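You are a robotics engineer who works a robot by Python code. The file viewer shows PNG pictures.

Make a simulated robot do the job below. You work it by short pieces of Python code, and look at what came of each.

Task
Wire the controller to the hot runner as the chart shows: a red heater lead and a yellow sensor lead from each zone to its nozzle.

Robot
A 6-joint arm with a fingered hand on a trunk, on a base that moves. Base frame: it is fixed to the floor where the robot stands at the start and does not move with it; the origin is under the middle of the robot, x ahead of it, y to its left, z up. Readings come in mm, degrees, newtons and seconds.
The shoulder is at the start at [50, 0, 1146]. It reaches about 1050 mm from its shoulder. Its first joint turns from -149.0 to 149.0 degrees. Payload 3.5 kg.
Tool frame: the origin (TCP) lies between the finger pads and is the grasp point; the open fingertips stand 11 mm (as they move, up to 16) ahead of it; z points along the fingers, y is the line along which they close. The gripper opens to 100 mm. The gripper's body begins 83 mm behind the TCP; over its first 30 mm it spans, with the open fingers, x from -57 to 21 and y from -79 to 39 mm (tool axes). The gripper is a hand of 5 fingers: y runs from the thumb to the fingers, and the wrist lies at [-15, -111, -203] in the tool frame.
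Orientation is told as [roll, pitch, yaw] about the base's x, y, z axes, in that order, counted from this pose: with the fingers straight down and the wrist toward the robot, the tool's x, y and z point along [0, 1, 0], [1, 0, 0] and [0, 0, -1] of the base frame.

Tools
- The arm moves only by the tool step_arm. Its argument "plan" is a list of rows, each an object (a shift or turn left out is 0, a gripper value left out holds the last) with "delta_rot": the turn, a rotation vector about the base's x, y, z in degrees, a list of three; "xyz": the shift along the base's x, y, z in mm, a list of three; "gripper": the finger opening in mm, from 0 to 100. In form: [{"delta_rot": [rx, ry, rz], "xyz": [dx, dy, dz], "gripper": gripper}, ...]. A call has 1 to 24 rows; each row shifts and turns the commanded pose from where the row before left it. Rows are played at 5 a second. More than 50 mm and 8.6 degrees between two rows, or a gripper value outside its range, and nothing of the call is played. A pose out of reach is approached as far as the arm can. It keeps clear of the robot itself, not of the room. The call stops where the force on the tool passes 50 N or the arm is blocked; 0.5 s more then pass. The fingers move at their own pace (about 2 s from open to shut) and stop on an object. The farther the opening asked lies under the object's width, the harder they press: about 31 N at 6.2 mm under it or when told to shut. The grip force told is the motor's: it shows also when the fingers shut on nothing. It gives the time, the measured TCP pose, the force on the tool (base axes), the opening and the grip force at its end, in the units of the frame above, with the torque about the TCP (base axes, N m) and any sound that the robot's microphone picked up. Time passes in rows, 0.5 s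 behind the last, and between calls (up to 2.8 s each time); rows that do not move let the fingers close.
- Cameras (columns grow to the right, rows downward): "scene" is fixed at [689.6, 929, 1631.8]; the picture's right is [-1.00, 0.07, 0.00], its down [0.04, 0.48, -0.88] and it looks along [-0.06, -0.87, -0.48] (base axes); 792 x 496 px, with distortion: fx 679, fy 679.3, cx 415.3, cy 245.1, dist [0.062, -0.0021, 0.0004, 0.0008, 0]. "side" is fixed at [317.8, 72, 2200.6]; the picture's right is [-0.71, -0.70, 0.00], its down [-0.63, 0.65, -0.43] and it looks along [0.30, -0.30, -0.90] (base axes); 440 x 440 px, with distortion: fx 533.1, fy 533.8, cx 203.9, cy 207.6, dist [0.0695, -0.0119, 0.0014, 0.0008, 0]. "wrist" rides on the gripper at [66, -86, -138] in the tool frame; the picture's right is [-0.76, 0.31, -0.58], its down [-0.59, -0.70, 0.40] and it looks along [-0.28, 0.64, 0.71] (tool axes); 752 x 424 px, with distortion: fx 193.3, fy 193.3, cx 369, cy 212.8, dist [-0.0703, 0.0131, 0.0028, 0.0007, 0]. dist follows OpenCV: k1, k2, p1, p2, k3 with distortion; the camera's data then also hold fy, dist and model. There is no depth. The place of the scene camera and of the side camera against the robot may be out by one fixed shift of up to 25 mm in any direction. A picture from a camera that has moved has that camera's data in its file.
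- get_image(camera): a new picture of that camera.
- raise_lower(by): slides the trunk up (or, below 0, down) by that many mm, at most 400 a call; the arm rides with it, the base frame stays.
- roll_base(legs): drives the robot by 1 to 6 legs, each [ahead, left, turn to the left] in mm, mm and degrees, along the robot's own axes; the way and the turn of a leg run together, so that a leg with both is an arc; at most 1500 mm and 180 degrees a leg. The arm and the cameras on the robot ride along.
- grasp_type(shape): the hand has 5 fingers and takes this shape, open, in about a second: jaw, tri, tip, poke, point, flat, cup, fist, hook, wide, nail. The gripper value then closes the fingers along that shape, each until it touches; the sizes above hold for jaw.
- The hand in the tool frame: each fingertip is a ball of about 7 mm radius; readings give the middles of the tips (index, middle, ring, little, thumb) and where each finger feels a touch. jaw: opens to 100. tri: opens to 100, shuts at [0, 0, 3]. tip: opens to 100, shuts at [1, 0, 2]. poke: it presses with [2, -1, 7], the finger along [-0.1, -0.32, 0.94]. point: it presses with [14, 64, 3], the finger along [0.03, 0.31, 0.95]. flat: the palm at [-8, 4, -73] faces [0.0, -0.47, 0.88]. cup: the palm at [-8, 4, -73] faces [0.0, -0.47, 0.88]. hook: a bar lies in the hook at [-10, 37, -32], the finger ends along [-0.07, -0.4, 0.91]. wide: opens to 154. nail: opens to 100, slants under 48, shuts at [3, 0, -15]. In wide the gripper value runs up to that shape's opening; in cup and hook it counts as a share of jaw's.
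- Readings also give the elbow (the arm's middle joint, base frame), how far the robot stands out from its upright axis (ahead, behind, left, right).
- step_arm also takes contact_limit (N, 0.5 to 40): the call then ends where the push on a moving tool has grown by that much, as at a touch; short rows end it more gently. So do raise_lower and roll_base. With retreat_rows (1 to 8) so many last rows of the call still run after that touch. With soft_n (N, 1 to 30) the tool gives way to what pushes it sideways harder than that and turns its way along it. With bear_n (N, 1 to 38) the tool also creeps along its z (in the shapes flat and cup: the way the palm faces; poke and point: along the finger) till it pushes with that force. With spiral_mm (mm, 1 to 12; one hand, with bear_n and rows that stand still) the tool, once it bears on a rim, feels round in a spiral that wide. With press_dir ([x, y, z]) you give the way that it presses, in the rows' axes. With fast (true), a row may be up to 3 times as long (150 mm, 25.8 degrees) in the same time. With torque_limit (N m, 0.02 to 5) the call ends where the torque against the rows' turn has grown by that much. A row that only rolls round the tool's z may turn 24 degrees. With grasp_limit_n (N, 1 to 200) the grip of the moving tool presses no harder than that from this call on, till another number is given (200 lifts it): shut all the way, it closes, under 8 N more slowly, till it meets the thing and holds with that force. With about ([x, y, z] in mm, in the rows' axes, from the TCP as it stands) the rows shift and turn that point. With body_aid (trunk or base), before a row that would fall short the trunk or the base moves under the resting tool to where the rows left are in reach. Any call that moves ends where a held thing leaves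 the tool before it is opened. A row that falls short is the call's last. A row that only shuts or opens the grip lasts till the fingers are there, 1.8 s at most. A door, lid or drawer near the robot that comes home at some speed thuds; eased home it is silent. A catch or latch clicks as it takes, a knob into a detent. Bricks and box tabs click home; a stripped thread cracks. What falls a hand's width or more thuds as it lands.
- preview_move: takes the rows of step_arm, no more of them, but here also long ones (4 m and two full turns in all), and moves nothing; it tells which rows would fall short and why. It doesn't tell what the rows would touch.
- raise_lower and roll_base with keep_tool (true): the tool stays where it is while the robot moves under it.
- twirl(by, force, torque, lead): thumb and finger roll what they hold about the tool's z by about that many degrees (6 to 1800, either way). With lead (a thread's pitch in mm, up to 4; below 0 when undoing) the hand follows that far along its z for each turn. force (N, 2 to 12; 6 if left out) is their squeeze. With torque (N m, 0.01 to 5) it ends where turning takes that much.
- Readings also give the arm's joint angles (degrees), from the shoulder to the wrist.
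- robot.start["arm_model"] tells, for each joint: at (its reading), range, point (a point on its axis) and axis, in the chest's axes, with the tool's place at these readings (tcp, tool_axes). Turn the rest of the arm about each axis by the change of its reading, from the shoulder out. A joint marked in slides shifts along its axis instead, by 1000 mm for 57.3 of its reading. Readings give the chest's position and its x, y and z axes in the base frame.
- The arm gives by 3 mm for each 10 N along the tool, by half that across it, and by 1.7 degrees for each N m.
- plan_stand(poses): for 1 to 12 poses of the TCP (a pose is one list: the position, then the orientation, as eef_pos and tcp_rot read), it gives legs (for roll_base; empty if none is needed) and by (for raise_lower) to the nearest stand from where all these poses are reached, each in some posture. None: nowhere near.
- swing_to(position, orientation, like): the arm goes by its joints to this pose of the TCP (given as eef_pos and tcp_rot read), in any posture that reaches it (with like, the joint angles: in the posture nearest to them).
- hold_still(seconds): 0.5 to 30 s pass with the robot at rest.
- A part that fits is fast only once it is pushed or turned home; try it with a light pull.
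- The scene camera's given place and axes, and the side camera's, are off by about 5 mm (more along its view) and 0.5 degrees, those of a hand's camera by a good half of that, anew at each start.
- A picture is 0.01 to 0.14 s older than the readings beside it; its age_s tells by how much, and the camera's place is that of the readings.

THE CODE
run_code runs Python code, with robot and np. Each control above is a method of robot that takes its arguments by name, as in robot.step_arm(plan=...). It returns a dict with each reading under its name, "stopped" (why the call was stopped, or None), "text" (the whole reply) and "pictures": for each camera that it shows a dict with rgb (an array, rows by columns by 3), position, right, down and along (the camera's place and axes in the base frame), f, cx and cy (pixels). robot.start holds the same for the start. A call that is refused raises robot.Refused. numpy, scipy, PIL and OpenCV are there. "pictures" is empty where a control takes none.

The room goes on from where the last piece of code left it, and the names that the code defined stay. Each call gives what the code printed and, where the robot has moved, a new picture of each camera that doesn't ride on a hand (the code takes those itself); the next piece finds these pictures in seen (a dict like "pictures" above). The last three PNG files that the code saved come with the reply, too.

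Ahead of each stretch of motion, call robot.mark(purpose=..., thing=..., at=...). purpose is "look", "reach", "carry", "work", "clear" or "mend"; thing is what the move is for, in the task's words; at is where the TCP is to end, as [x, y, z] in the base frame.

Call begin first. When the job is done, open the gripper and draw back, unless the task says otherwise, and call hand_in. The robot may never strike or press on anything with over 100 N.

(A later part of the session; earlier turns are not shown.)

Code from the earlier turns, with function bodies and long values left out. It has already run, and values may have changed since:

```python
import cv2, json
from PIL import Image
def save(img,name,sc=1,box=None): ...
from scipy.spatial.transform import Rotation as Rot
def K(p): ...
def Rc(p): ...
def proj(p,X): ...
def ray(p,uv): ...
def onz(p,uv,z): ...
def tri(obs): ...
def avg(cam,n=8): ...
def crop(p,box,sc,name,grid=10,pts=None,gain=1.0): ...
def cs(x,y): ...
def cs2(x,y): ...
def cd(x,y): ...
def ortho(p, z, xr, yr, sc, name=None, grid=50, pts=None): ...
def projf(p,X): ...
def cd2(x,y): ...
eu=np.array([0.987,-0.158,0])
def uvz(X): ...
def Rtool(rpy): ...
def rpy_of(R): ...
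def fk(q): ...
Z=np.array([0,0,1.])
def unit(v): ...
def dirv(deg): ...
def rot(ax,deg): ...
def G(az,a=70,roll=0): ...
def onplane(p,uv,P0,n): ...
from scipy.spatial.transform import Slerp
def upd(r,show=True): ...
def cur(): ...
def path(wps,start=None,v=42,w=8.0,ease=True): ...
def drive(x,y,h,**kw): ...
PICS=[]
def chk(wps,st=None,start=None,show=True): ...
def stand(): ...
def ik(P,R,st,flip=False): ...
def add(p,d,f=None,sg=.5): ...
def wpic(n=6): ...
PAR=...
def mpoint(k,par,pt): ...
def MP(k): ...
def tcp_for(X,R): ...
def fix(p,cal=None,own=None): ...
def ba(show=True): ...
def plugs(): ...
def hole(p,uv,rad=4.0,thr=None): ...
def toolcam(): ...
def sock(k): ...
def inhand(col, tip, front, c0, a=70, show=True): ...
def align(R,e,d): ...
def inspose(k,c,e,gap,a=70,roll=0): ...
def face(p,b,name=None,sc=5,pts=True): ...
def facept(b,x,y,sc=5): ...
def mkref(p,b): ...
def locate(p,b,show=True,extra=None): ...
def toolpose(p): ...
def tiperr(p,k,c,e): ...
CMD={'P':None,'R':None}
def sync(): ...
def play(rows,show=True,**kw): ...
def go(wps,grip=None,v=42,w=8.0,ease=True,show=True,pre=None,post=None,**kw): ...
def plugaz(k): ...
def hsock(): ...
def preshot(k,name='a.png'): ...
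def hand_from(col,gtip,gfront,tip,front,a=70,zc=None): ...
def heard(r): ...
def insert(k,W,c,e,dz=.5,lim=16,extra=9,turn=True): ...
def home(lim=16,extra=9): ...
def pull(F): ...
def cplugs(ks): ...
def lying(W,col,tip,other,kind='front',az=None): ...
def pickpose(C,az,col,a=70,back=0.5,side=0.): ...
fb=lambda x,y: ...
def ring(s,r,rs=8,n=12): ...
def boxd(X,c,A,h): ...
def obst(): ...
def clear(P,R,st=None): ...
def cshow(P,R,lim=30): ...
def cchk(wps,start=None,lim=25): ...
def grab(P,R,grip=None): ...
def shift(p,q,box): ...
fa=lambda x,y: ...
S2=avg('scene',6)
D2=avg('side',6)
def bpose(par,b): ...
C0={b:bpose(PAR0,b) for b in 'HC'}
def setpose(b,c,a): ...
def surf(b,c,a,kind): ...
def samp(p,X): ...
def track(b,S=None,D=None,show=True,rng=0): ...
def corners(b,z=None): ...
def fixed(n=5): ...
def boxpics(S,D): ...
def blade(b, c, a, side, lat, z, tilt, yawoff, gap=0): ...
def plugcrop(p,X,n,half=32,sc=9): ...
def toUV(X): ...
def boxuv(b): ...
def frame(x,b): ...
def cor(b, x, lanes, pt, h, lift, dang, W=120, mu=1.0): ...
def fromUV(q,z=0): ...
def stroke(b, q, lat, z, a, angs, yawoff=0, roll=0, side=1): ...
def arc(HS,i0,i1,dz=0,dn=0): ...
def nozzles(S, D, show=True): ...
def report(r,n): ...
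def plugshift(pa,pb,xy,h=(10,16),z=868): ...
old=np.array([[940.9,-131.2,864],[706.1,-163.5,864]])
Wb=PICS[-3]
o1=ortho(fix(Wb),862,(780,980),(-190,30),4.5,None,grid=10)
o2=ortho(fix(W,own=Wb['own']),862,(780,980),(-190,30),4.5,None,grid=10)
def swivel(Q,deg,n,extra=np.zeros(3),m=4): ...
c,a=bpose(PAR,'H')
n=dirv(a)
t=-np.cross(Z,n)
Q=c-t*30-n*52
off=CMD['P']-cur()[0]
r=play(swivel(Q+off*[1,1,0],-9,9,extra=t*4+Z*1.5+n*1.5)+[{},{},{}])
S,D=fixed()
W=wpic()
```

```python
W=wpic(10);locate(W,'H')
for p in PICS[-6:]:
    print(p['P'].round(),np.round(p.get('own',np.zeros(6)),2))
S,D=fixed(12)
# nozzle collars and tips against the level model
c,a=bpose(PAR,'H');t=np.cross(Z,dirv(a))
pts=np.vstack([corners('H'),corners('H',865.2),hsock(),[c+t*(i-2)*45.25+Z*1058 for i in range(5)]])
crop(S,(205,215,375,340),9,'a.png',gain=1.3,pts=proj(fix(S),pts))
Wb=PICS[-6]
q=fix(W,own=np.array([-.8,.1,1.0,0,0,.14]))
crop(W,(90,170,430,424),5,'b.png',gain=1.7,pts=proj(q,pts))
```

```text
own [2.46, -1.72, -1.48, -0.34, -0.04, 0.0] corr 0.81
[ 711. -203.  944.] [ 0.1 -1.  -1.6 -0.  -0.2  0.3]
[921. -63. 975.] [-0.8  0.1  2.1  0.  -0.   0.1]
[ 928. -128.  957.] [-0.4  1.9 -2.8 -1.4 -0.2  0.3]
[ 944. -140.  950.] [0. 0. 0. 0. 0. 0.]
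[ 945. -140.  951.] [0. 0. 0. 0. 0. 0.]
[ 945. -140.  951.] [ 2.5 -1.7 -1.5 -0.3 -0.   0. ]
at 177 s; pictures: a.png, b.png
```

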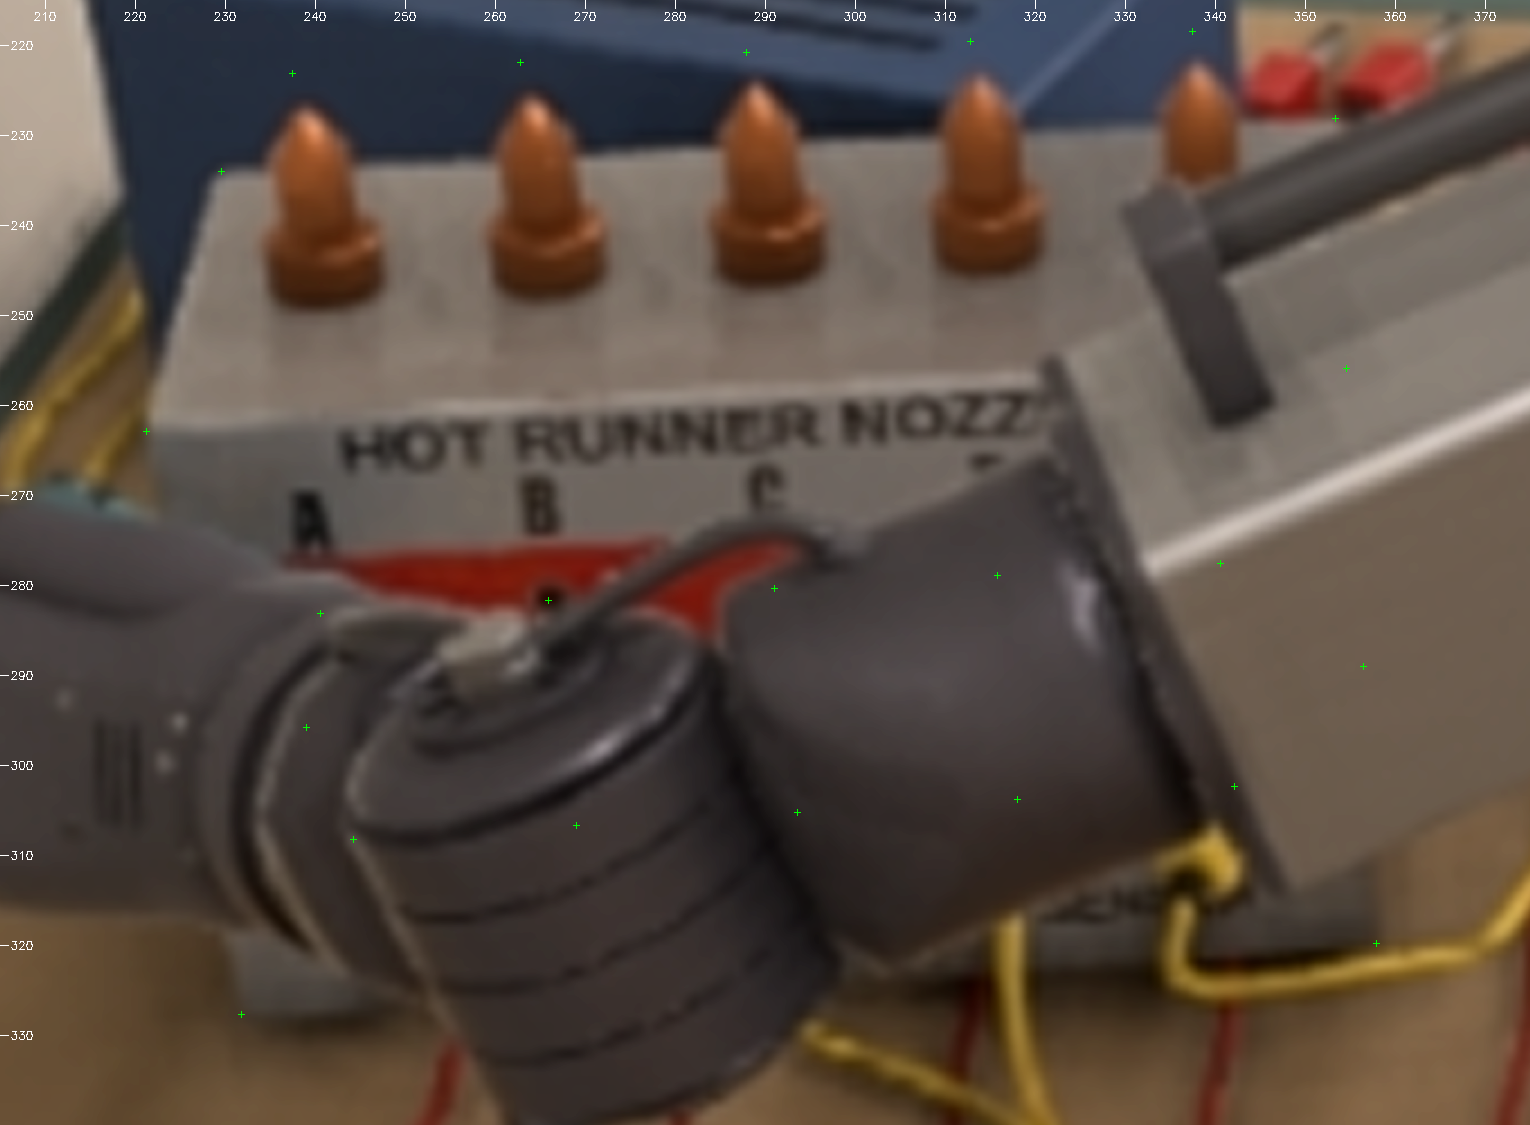

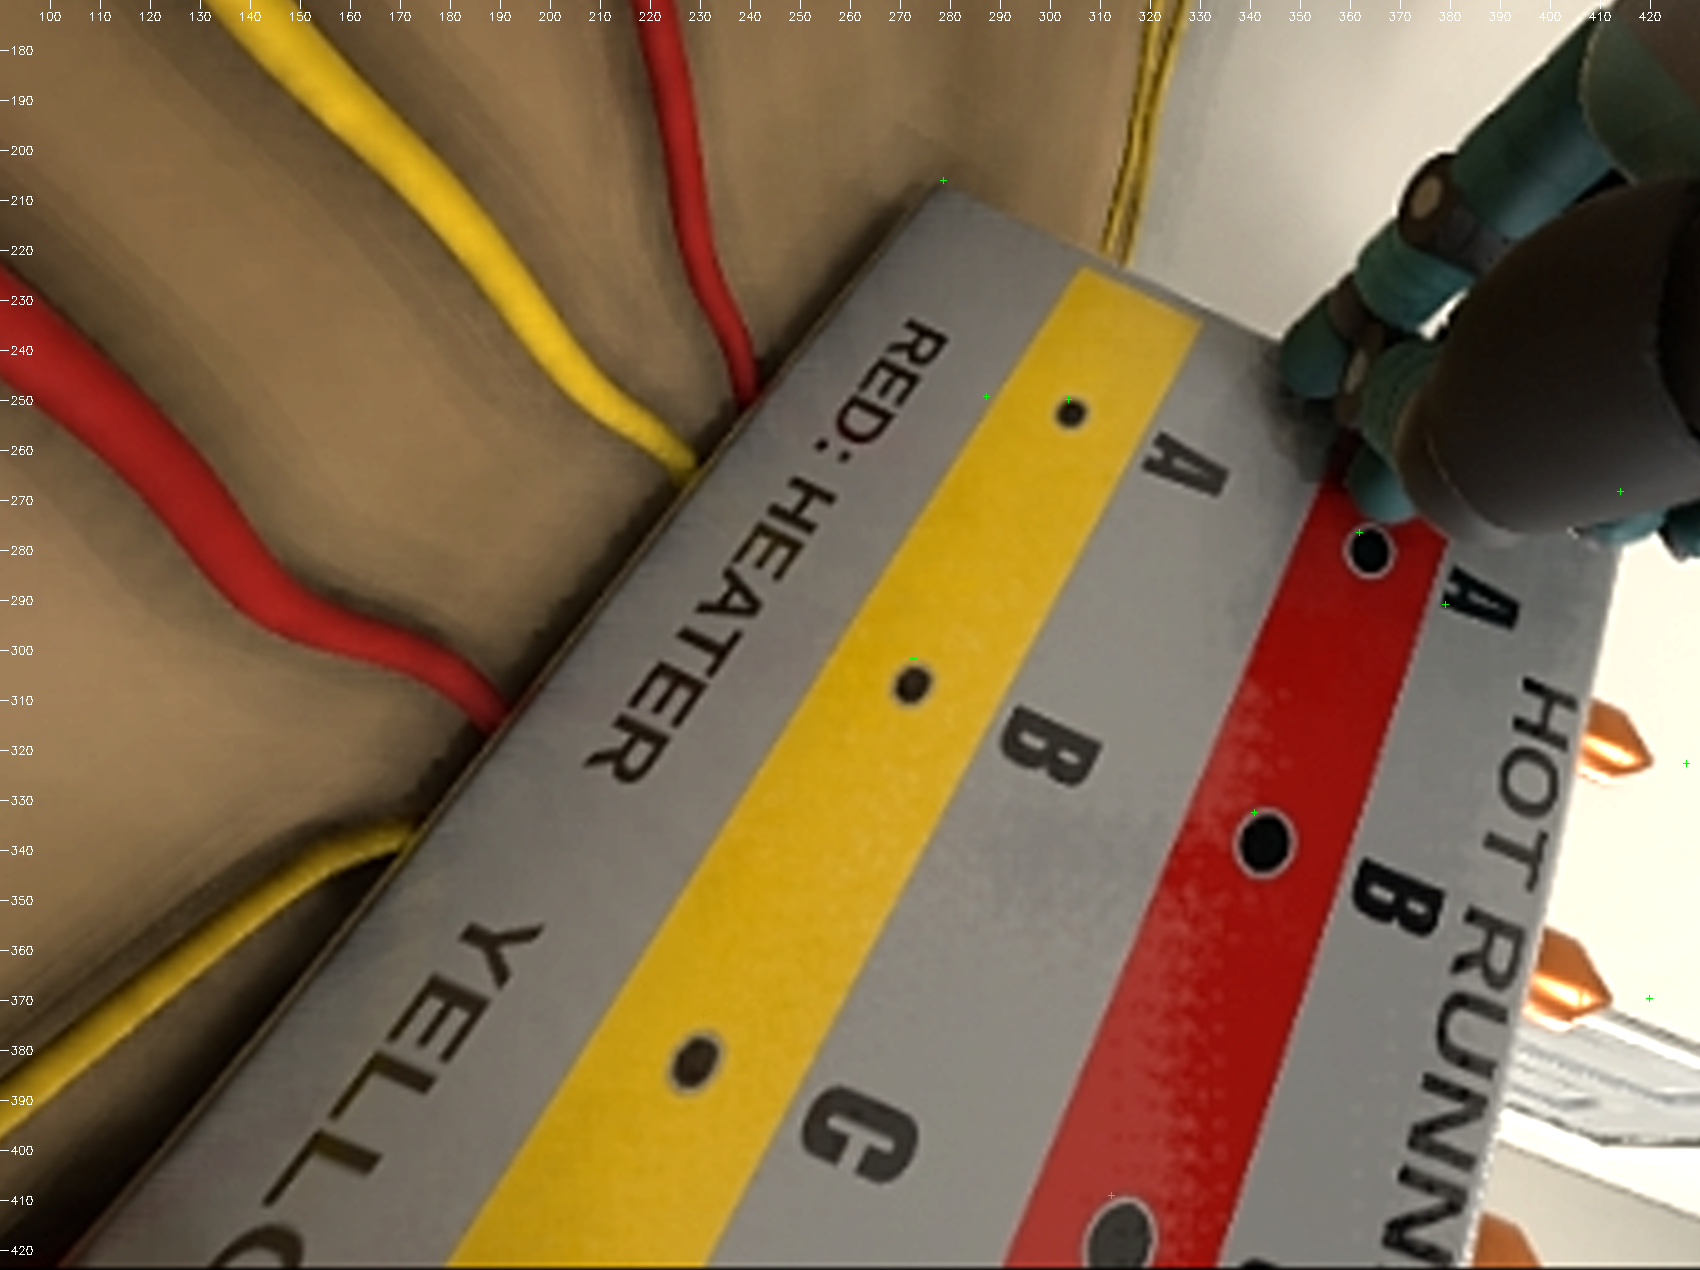

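```python
R=G(-110,-20,180);P=np.array([990,-122,899.5])
print('cam',P+R@np.array([66,-86,-138]),P+R@np.array([69,-93,-146]))
P0,R0=cur();wps=[(P0+np.array([8,22,0]),None),(np.array([985,-116,935.]),G(-106,-20,180)),(P,R)]
wps[0]=(wps[0][0],CMD['R'])
if cchk(wps,lim=30):
    robot.mark(purpose='look',thing='underside of the hot runner, where the leads are pinned',at=P.tolist())
    r=go(wps,v=25)
    W=wpic(16);crop(W,(0,0,752,424),2,'a.png',grid=50,gain=1.3)
    S,D=fixed();track('H',S,D);track('C',S,D)
```

```text
cam [961.3  50.5 884.7] [957.6  60.9 884.6]
rows 5 ok min [-46.2  71.9 582.5 -80.6 -81.8  23.7] max [-44.1  74.3 709.7 -75.9 -63.7  28.8]
clearance {'H': (16, 'thumb', 0), 'board': (6, 'cam', 5)}
t 179.6 pos [990.9, -124.0, 898.0] rpy [-69.6, 0.1, -19.5] F [0.3, 0.6, 0.2] w 0.0 27.6 q [-44.8, 71.9, 0.0, 13.0, -75.7, -80.9, 28.9]  
    joints allow a turn about the tool's z of: [70.0, -80.0] | stops so far: 1, the hardest at 51 N
H centre [ 834.9 -204.8] az 92.4 | moved 15.2 mm (u 1.9, v -15.1), turned 1.9 res 0.013
C centre [ 874.  -368.7] az -114.0 | moved 3.8 mm (u 3.7, v -0.9), turned 0.6 res 0.008
at 187 s; pictures: scene, side, a.png
```

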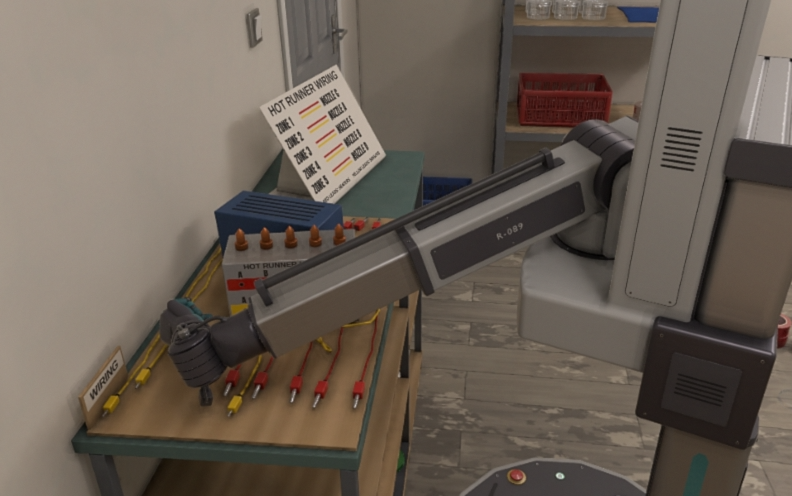

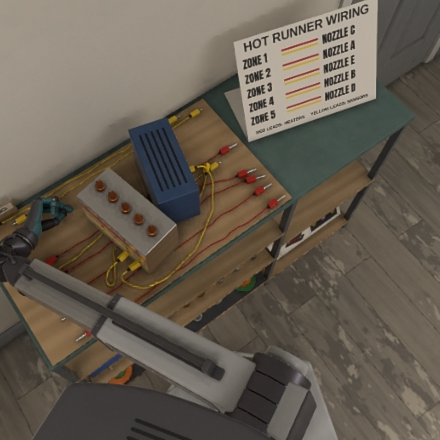

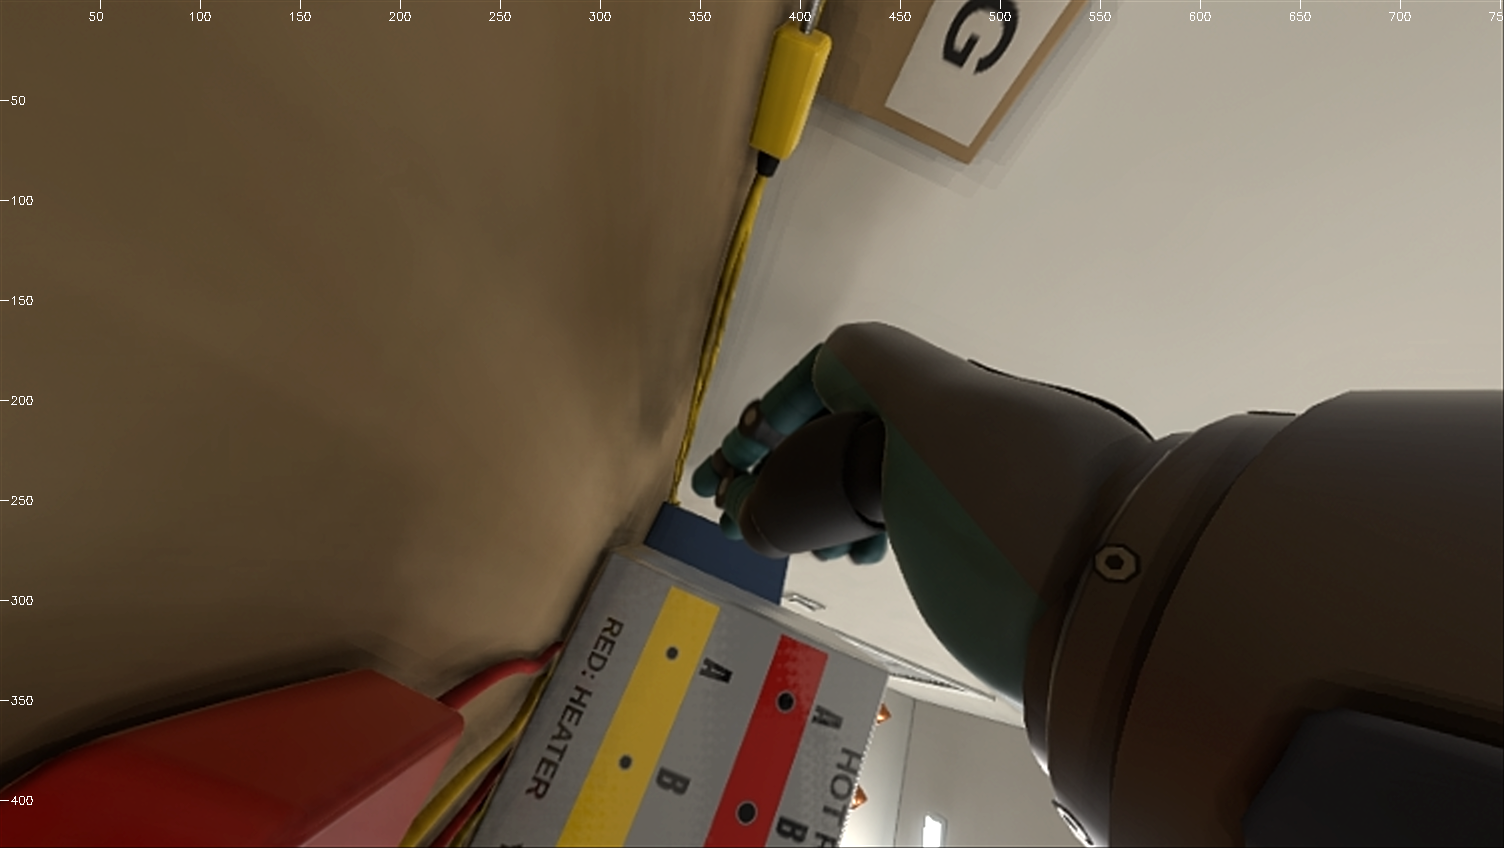

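```python
locate(W,'H')
def facez(p,b,tr,zr,sc,gain=1.8,off=0):
    n=dirv(PAR[b+'a']);t=np.cross(Z,n);o=np.array([PAR[b+'x'],PAR[b+'y'],0])+n*off
    T,ZZ=np.meshgrid(np.arange(tr[0],tr[1],1/sc),np.arange(zr[1],zr[0],-1/sc));X=o+T[...,None]*t+ZZ[...,None]*Z
    uv=projf(fix(p),X.reshape(-1,3)).reshape(T.shape+(2,)).astype(np.float32)
    im=np.clip(cv2.remap(p['rgb'],uv[...,0],uv[...,1],cv2.INTER_CUBIC).astype(float)*gain,0,255).astype(np.uint8)
    for z in range(int(zr[0]/5+1)*5,int(zr[1]),5):
        y=int((zr[1]-z)*sc);cv2.line(im,(0,y),(12,y),(0,255,0));cv2.putText(im,str(z),(14,y+4),0,.4,(0,255,0))
    return im
Image.fromarray(facez(W,'H',(-175,20),(840,900),9)).save('a.png')
crop(W,(215,240,355,424),7,'b.png',gain=2.0)
```

```text
own [1.27, -0.9, 0.81, -0.11, -0.11, -0.06] corr 0.92
at 187 s; pictures: a.png, b.png
```

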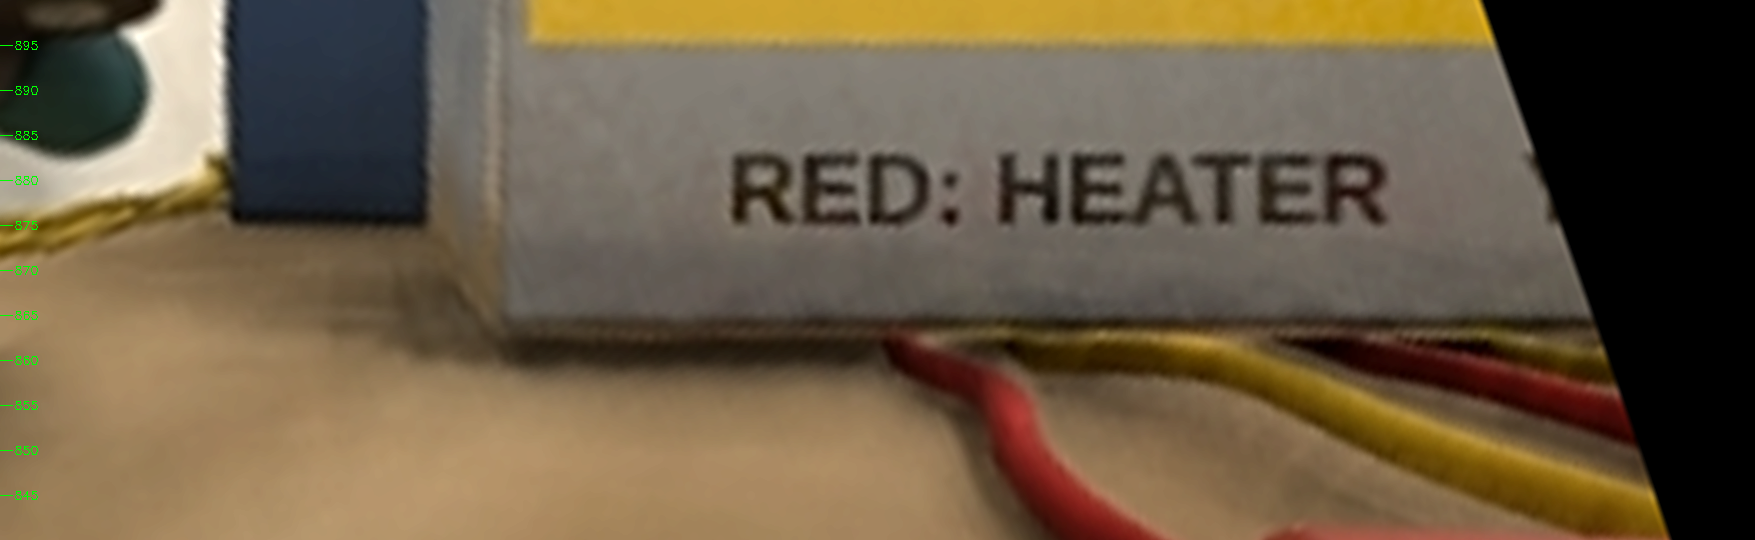

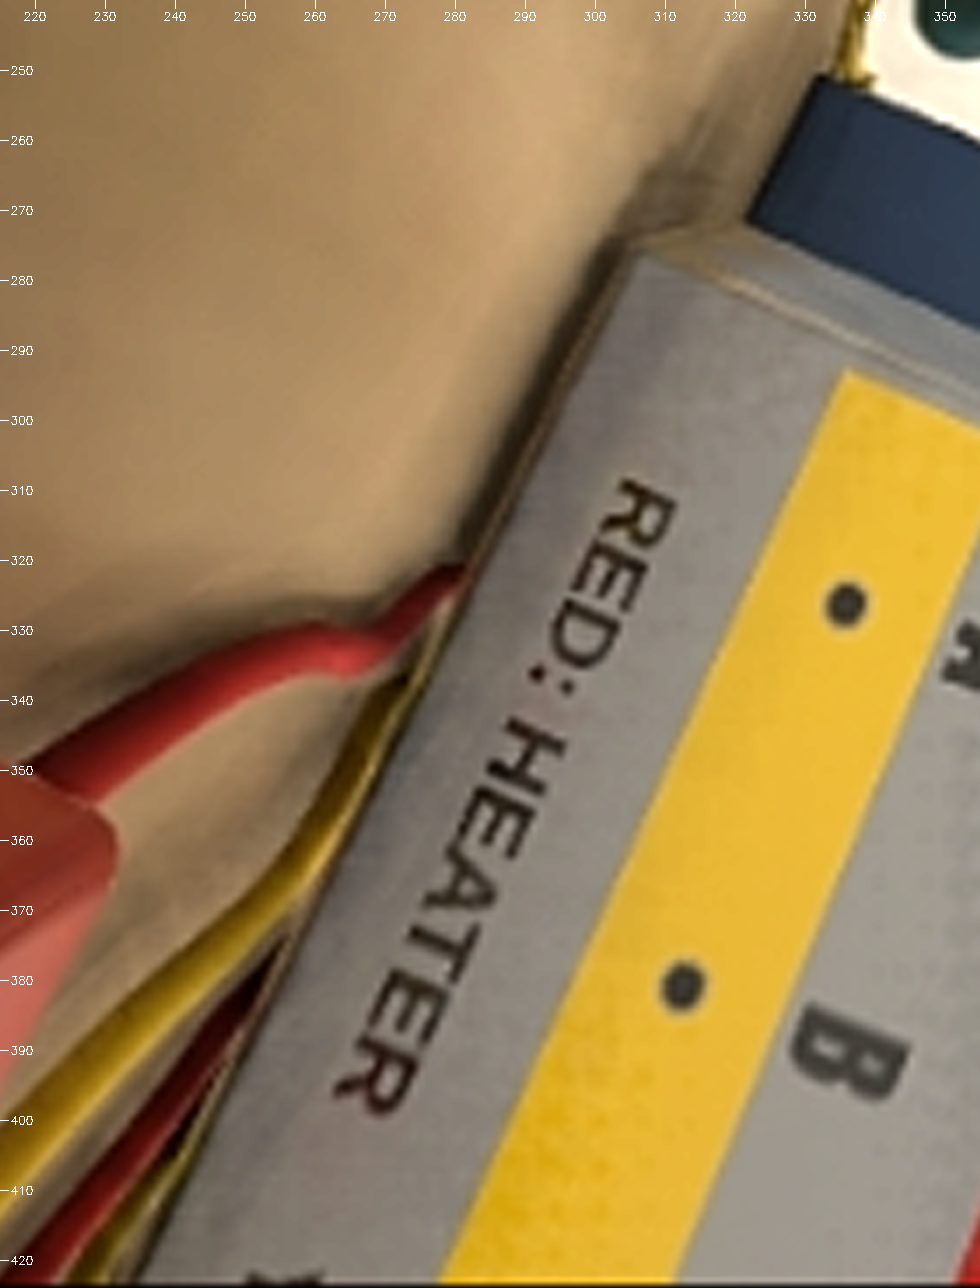

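```python
import copy
PARNOW=copy.deepcopy(PAR)
setpose('C',C0['C'][0]*[1,1,0],C0['C'][1])
ims=[]
for i in (16,20,26):
    p=PICS[i]
    try: locate(p,'C')
    except Exception as e: print(e)
    pts=np.vstack([corners('C',862),[MP('C_Y%d'%j)*[1,1,0]+Z*862 for j in range(5)]])
    ims.append(ortho(fix(p),862,(740,900),(-540,-360),4.2,None,grid=10,pts=pts))
o=np.clip(np.hstack(ims[1:])*1.5,0,255).astype(np.uint8);Image.fromarray(o).save('a.png')
Image.fromarray(np.clip(ims[0]*1.5,0,255).astype(np.uint8)).save('b.png')
print(pts.round(1))
PAR.update(PARNOW)
```

```text
own [0.88, -0.25, -0.3, -0.17, -0.8, 0.09] corr 0.95
own [0.18, 0.6, -0.81, -0.04, -0.5, 0.19] corr 0.81
own [1.13, 0.61, -1.52, -0.09, -0.64, 0.22] corr 0.83
[[ 740.1 -367.3  862. ]
 [ 955.7 -465.9  862. ]
 [1000.8 -367.2  862. ]
 [ 785.2 -268.7  862. ]
 [ 765.6 -379.   862. ]
 [ 806.8 -397.8  862. ]
 [ 847.9 -416.6  862. ]
 [ 889.1 -435.4  862. ]
 [ 930.2 -454.2  862. ]]
at 187 s; pictures: a.png, b.png
```

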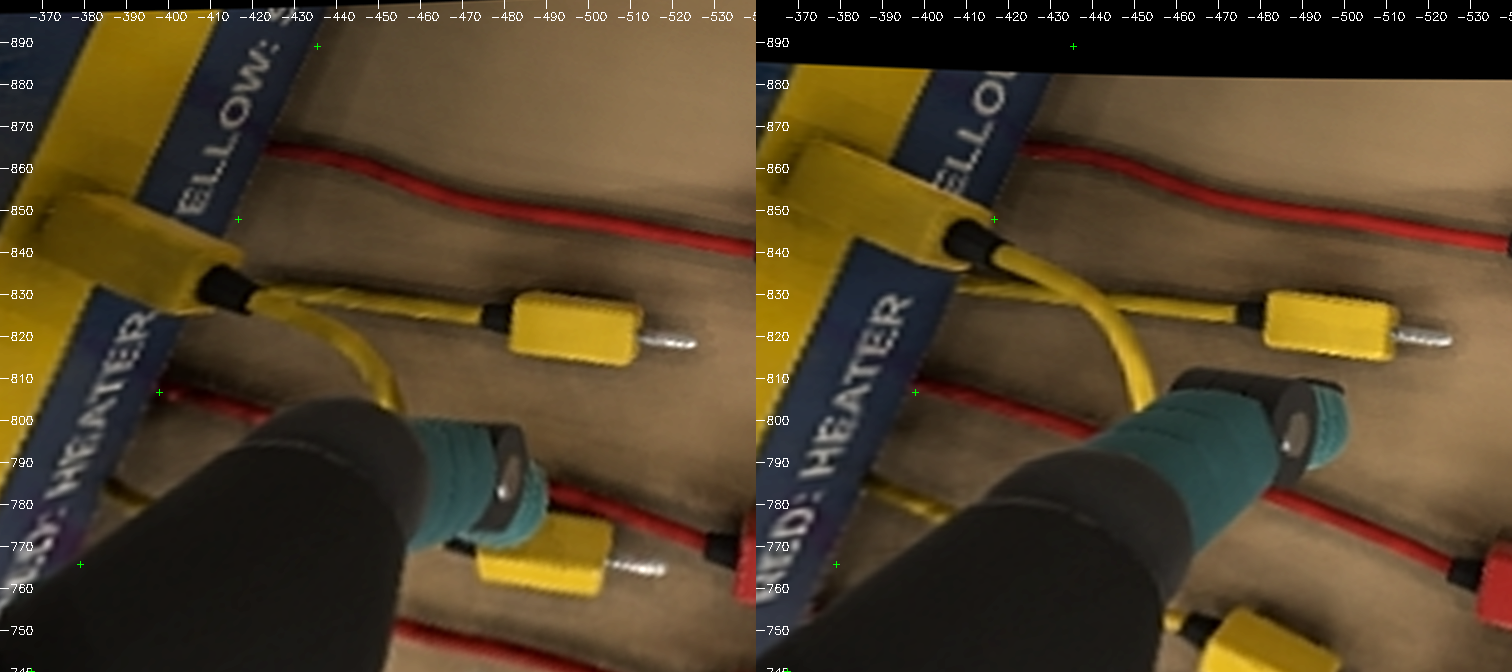

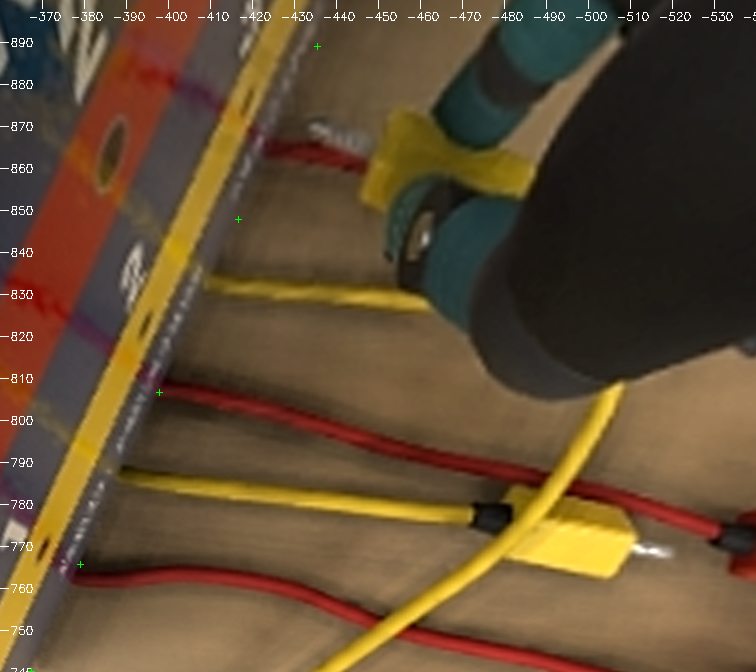

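```python
setpose('H',np.array([834.2,-204.3,0]),92.4)
def endgrip(b,lat,z,a,flip=False):
    c,az=bpose(PAR,b);n=dirv(az);t=np.cross(Z,n);t=t*np.sign(t@eu);ta=np.degrees(np.arctan2(t[1],t[0]))
    return c+t*lat+Z*z,(G(ta,a) if not flip else G(ta,-a,180))
st=stand()
for b in 'CH':
  for a,fl in ((60,0),(70,0),(80,0),(70,1)):
    P,R=endgrip(b,104,988,a,fl);print(b,a,fl,P.round(),ik(P,R,st).round(),{k:(round(v[0]),v[1]) for k,v in clear(P,R).items() if v[0]<45})
print(ik(*cur(),st).round())
```

```text
C 60 0 [ 969. -411.  988.] [-14.  86. 638. -44. -69. 118.] {'C': (-18, 'thumb')}
C 70 0 [ 969. -411.  988.] [-13.  87. 668. -41. -77. 110.] {'C': (-17, 'thumb'), 'wall': (40, 'cam')}
C 80 0 [ 969. -411.  988.] [-13.  89. 701. -38. -85. 103.] {'C': (-16, 'thumb'), 'wall': (14, 'cam')}
C 70 1 [ 969. -411.  988.] [   5.   88.  703.   41.  -80. -112.] {'C': (-17, 'thumb')}
H 60 0 [ 938. -200.  988.] [-29.  85. 523. -42. -60. 110.] {'H': (-18, 'thumb'), 'noz': (-25, 'palm')}
H 70 0 [ 938. -200.  988.] [-29.  87. 552. -39. -70. 102.] {'H': (-17, 'thumb'), 'noz': (-15, 'palm')}
H 80 0 [ 938. -200.  988.] [-30.  88. 585. -37. -79.  95.] {'H': (-16, 'thumb'), 'noz': (-9, 'curl')}
H 70 1 [ 938. -200.  988.] [  -9.   88.  632.   41.  -88. -122.] {'H': (-17, 'thumb'), 'noz': (-9, 'curl')}
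[-45.  72. 707. -76. -81.  29.]
at 187 s; pictures: none, as the robot has not moved
```

```python
PG,RG=endgrip('C',103,987,64)
Rm=Slerp([0,1],Rot.from_matrix([CMD['R'],RG]))([.1,.5,.9]).as_matrix()
hover=PG-RG[:,2]*62
wps=[(np.array([985,-118,985.]),Rm[0]),(np.array([975,-190,1105.]),Rm[1]),(np.array([950,-340,1085.]),Rm[2]),(hover,RG)]
ok=cchk(wps,lim=45)
rows,Ps,Rs=path(wps,(CMD['P'],CMD['R']))
for p_,r_ in list(zip(Ps,Rs))[::2]: print(p_.round(),ik(p_,r_,stand()).round(),{k:(round(v[0]),v[1]) for k,v in clear(p_,r_).items() if v[0]<45})
```

```text
rows 18 ok min [-45.3  71.9 620.6 -75.9 -94.7  28.9] max [-14.1  95.1 708.3 -41.7 -75.8 111.6]
clearance {'H': (39, 'thumb', 0), 'board': (6, 'cam', 0), 'noz': (45, 'thumb', 12), 'C': (38, 'thumb', 18)}
[ 990. -123.  899.] [-45.  72. 708. -76. -81.  29.] {'H': (39, 'thumb'), 'board': (6, 'cam')}
[ 986. -118.  966.] [-45.  78. 693. -74. -86.  32.] {'H': (44, 'thumb')}
[ 983. -123. 1023.] [-44.  83. 686. -71. -90.  40.] {'H': (44, 'thumb')}
[ 980. -144. 1070.] [-42.  89. 681. -68. -93.  49.] {}
[ 977. -173. 1100.] [-39.  92. 675. -65. -95.  59.] {}
[ 973. -205. 1105.] [-35.  94. 666. -61. -94.  71.] {}
[ 965. -246. 1101.] [-31.  95. 651. -56. -92.  83.] {'noz': (45, 'thumb')}
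[ 957. -295. 1094.] [-25.  95. 636. -51. -88.  94.] {}
[ 949. -351. 1081.] [-19.  95. 624. -45. -83. 104.] {}
[ 943. -400. 1043.] [-14.  91. 621. -42. -76. 112.] {'C': (38, 'thumb')}
at 187 s; pictures: none, as the robot has not moved
```

```python
robot.mark(purpose='reach',thing='controller, far end, to ease it off the pinned leads',at=PG.tolist())
r=go(wps,grip=60)
r=upd(robot.grasp_type(shape='wide'));print(r['fingertips'])
W=wpic();crop(W,(0,0,752,424),2,'a.png',grid=50,gain=1.2,pts=proj(fix(W),np.vstack([corners('C',1006),corners('H')])))
S,D=fixed();track('H',S,D);S3,D3=S,D;boxpics(S,D)
```

```text
t 190.7 pos [942.5, -400.5, 1042.9] rpy [26.3, -0.1, -114.1] F [-0.5, -0.1, -0.1] w 59.6 0.0 q [-13.9, 91.3, 0.0, 8.1, -41.9, -75.4, 111.9]  
    joints allow a turn about the tool's z of: [80.0, -70.0] | stops so far: 1, the hardest at 51 N
t 191.6 pos [942.9, -400.7, 1042.0] rpy [26.3, 0.0, -114.1] F [0.1, 1.2, 0.9] w 150.9 0.0 q [-13.9, 91.3, 0.0, 8.1, -41.8, -75.4, 111.8]  
    stops so far: 1, the hardest at 51 N
[[5.6, 81.8, -19.2], [-10.6, 79.8, -12.6], [-29.2, 74.9, -12.9], [-46.4, 67.6, -31.0], [-1.2, -83.5, -12.1]]
H centre [ 834.7 -205. ] az 92.4 | moved 15.4 mm (u 1.8, v -15.3), turned 1.9 res 0.020
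at 192 s; pictures: scene, side, a.png, b.png, c.png
```

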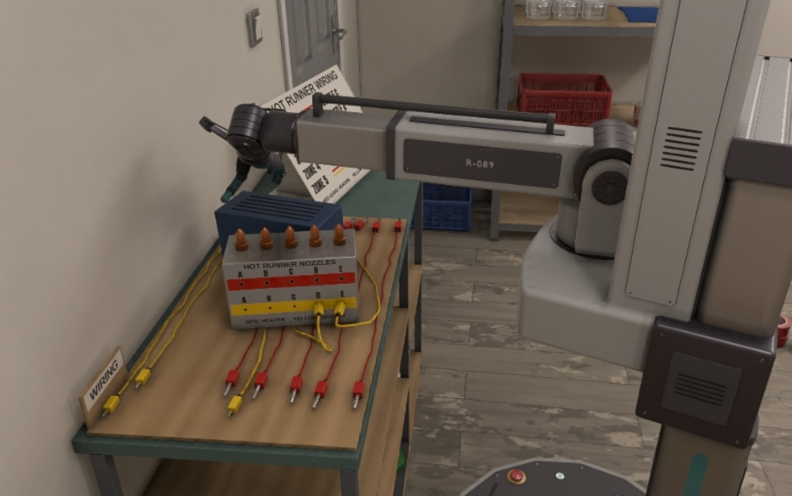

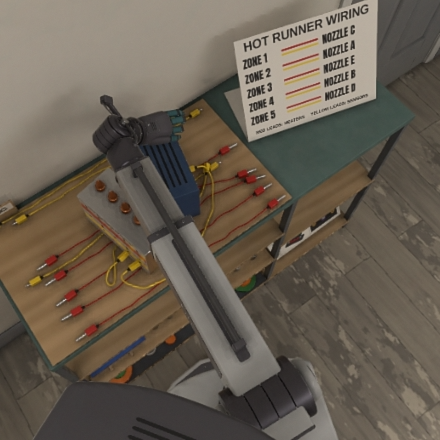

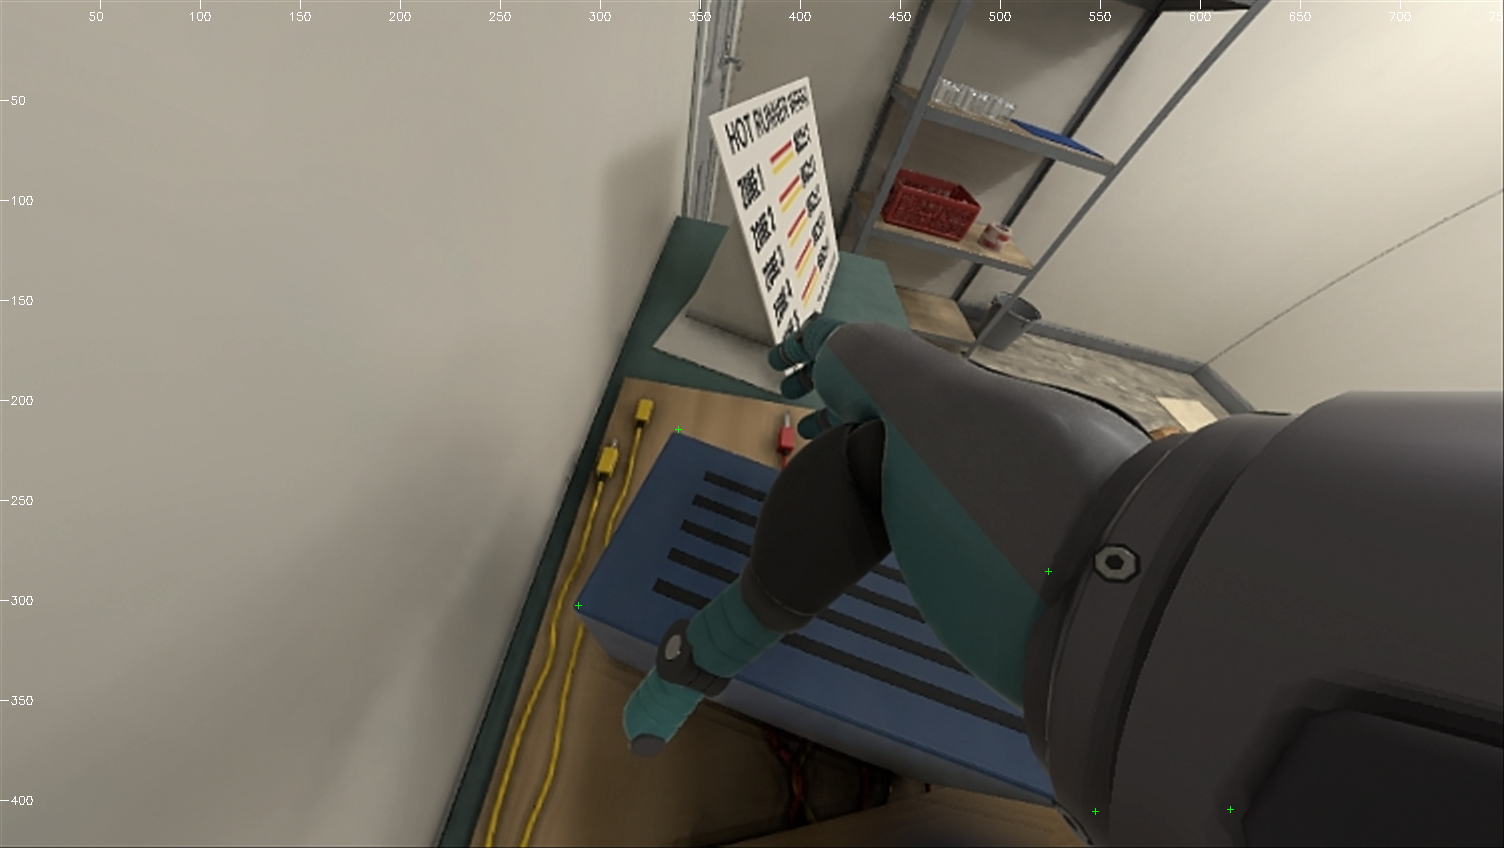

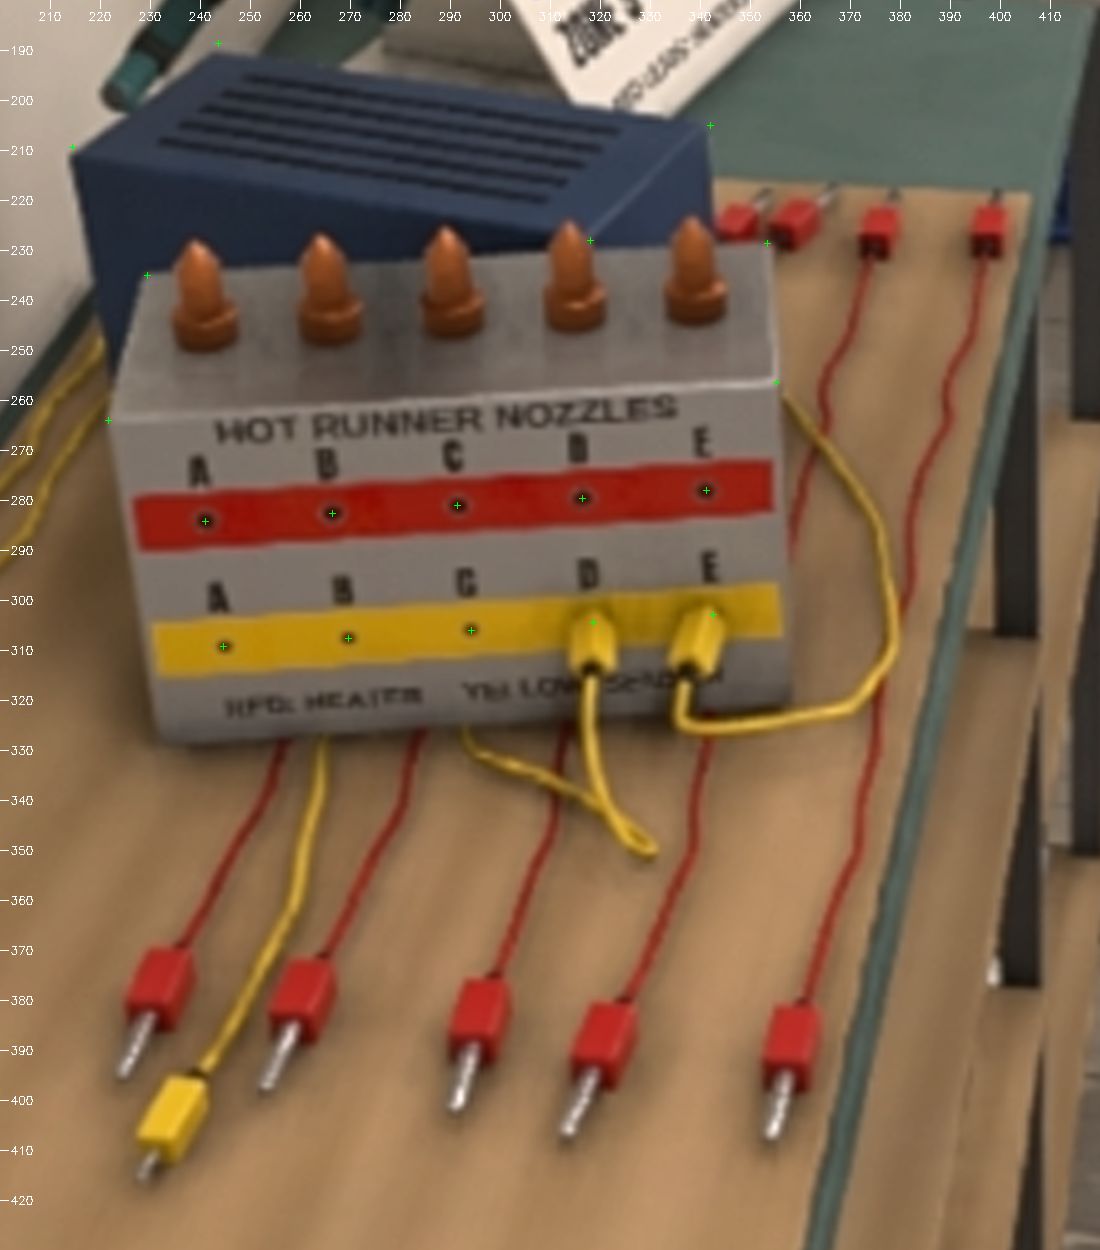

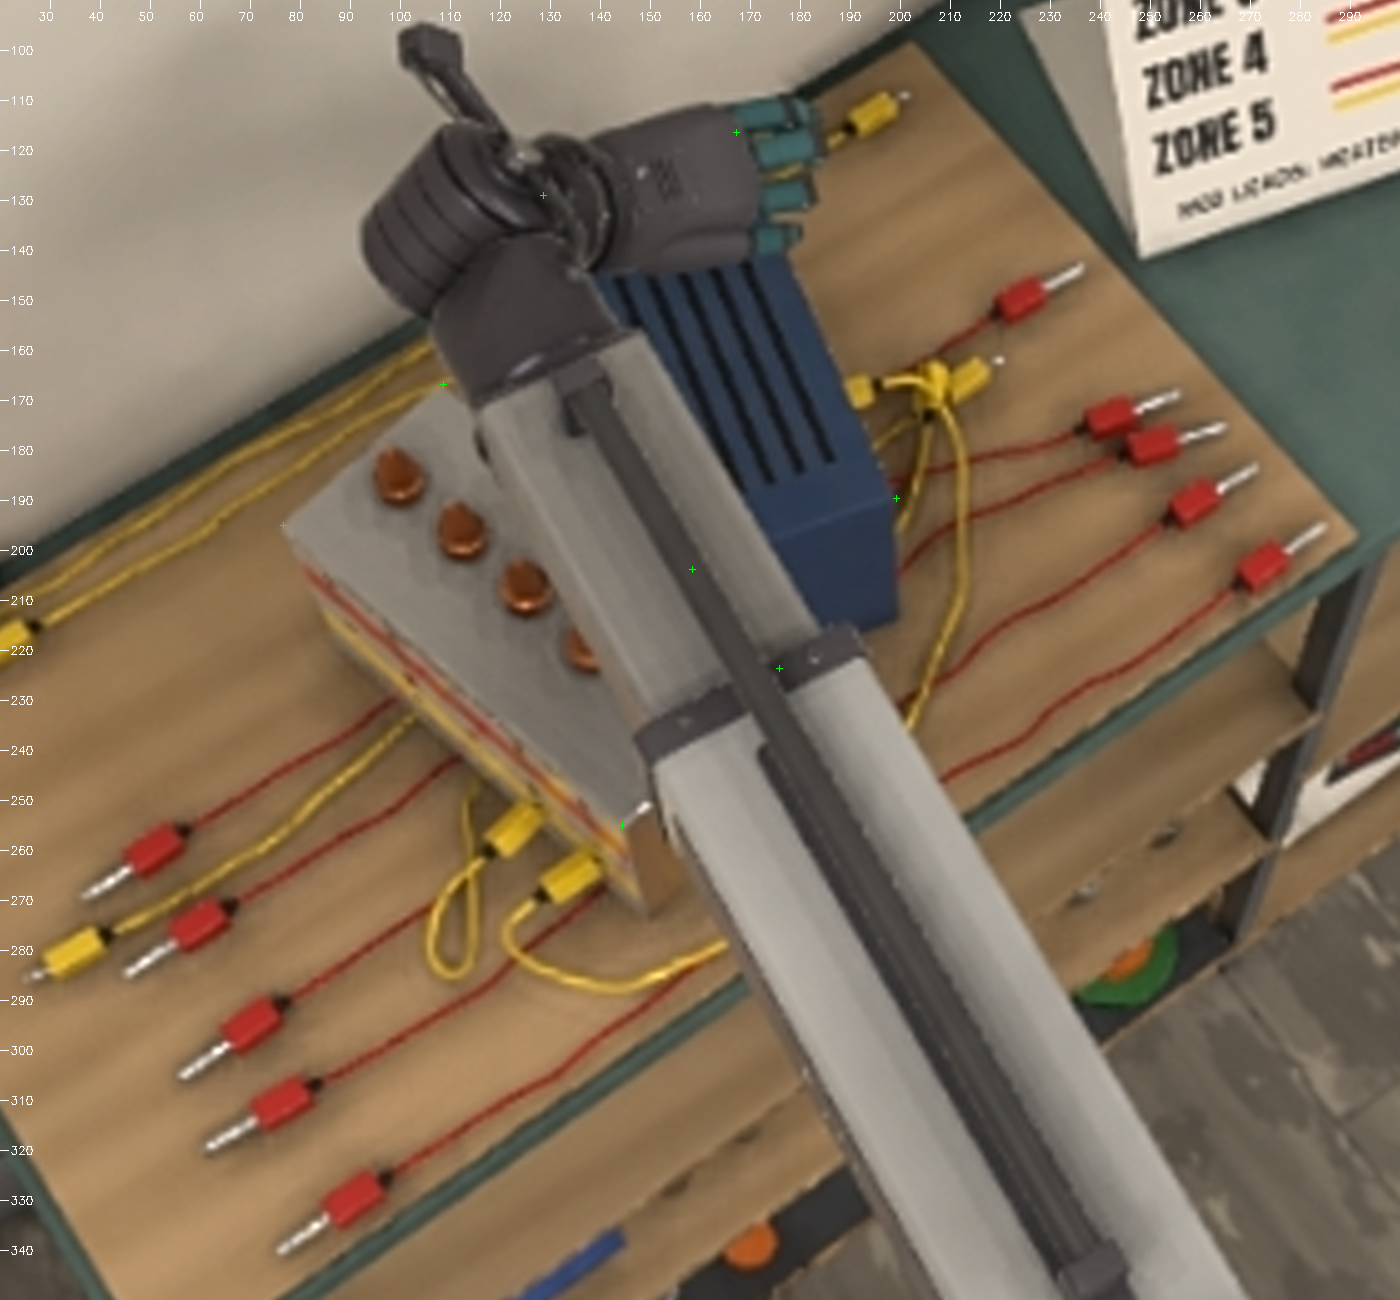

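```python
PG,RG=endgrip('C',103,992,64)
rows,_,_=path([(PG,RG)],(CMD['P'],CMD['R']),v=14);rows[0]['gripper']=138
r=play(rows,contact_limit=8)
if not r['stopped']:
    r=play([{'gripper':0},{},{}]);print(r['fingertips'],r['moment'])
W=wpic();crop(W,(200,100,560,424),4,'a.png',grid=50,gain=1.3)
```

```text
t 194.4 pos [968.0, -412.0, 993.2] rpy [26.4, 0.2, -113.6] F [-1.1, 0.5, 2.4] w 136.7 0.0 q [-13.5, 86.9, 0.0, 9.7, -42.3, -71.7, 114.6]  
    touch: [-, -, -, -, [-4.1, -57.6, -14.8]] | joints allow a turn about the tool's z of: [80.0, -70.0] | stops so far: 1, the hardest at 51 N
t 195.9 pos [966.5, -412.8, 993.1] rpy [26.4, -0.1, -113.9] F [-0.7, -2.0, 0.1] w 117.4 22.0 q [-13.6, 86.8, 0.0, 9.7, -42.7, -71.8, 114.7]  
    mean force: [-1.11, -0.42, 2.27] | touch: [[5.1, 51.2, -12.0], [-11.0, 50.8, -15.2], -, -, -] | joints allow a turn about the tool's z of: [80.0, -70.0] | stops so far: 1, the hardest at 51 N
[[5.9, 59.6, -2.4], [-10.8, 57.4, 2.9], [-26.8, 66.8, -5.0], [-43.8, 67.8, -31.8], [-0.8, -73.2, -3.3]] [-0.03, -0.01, -0.04]
at 196 s; pictures: scene, side, a.png
```

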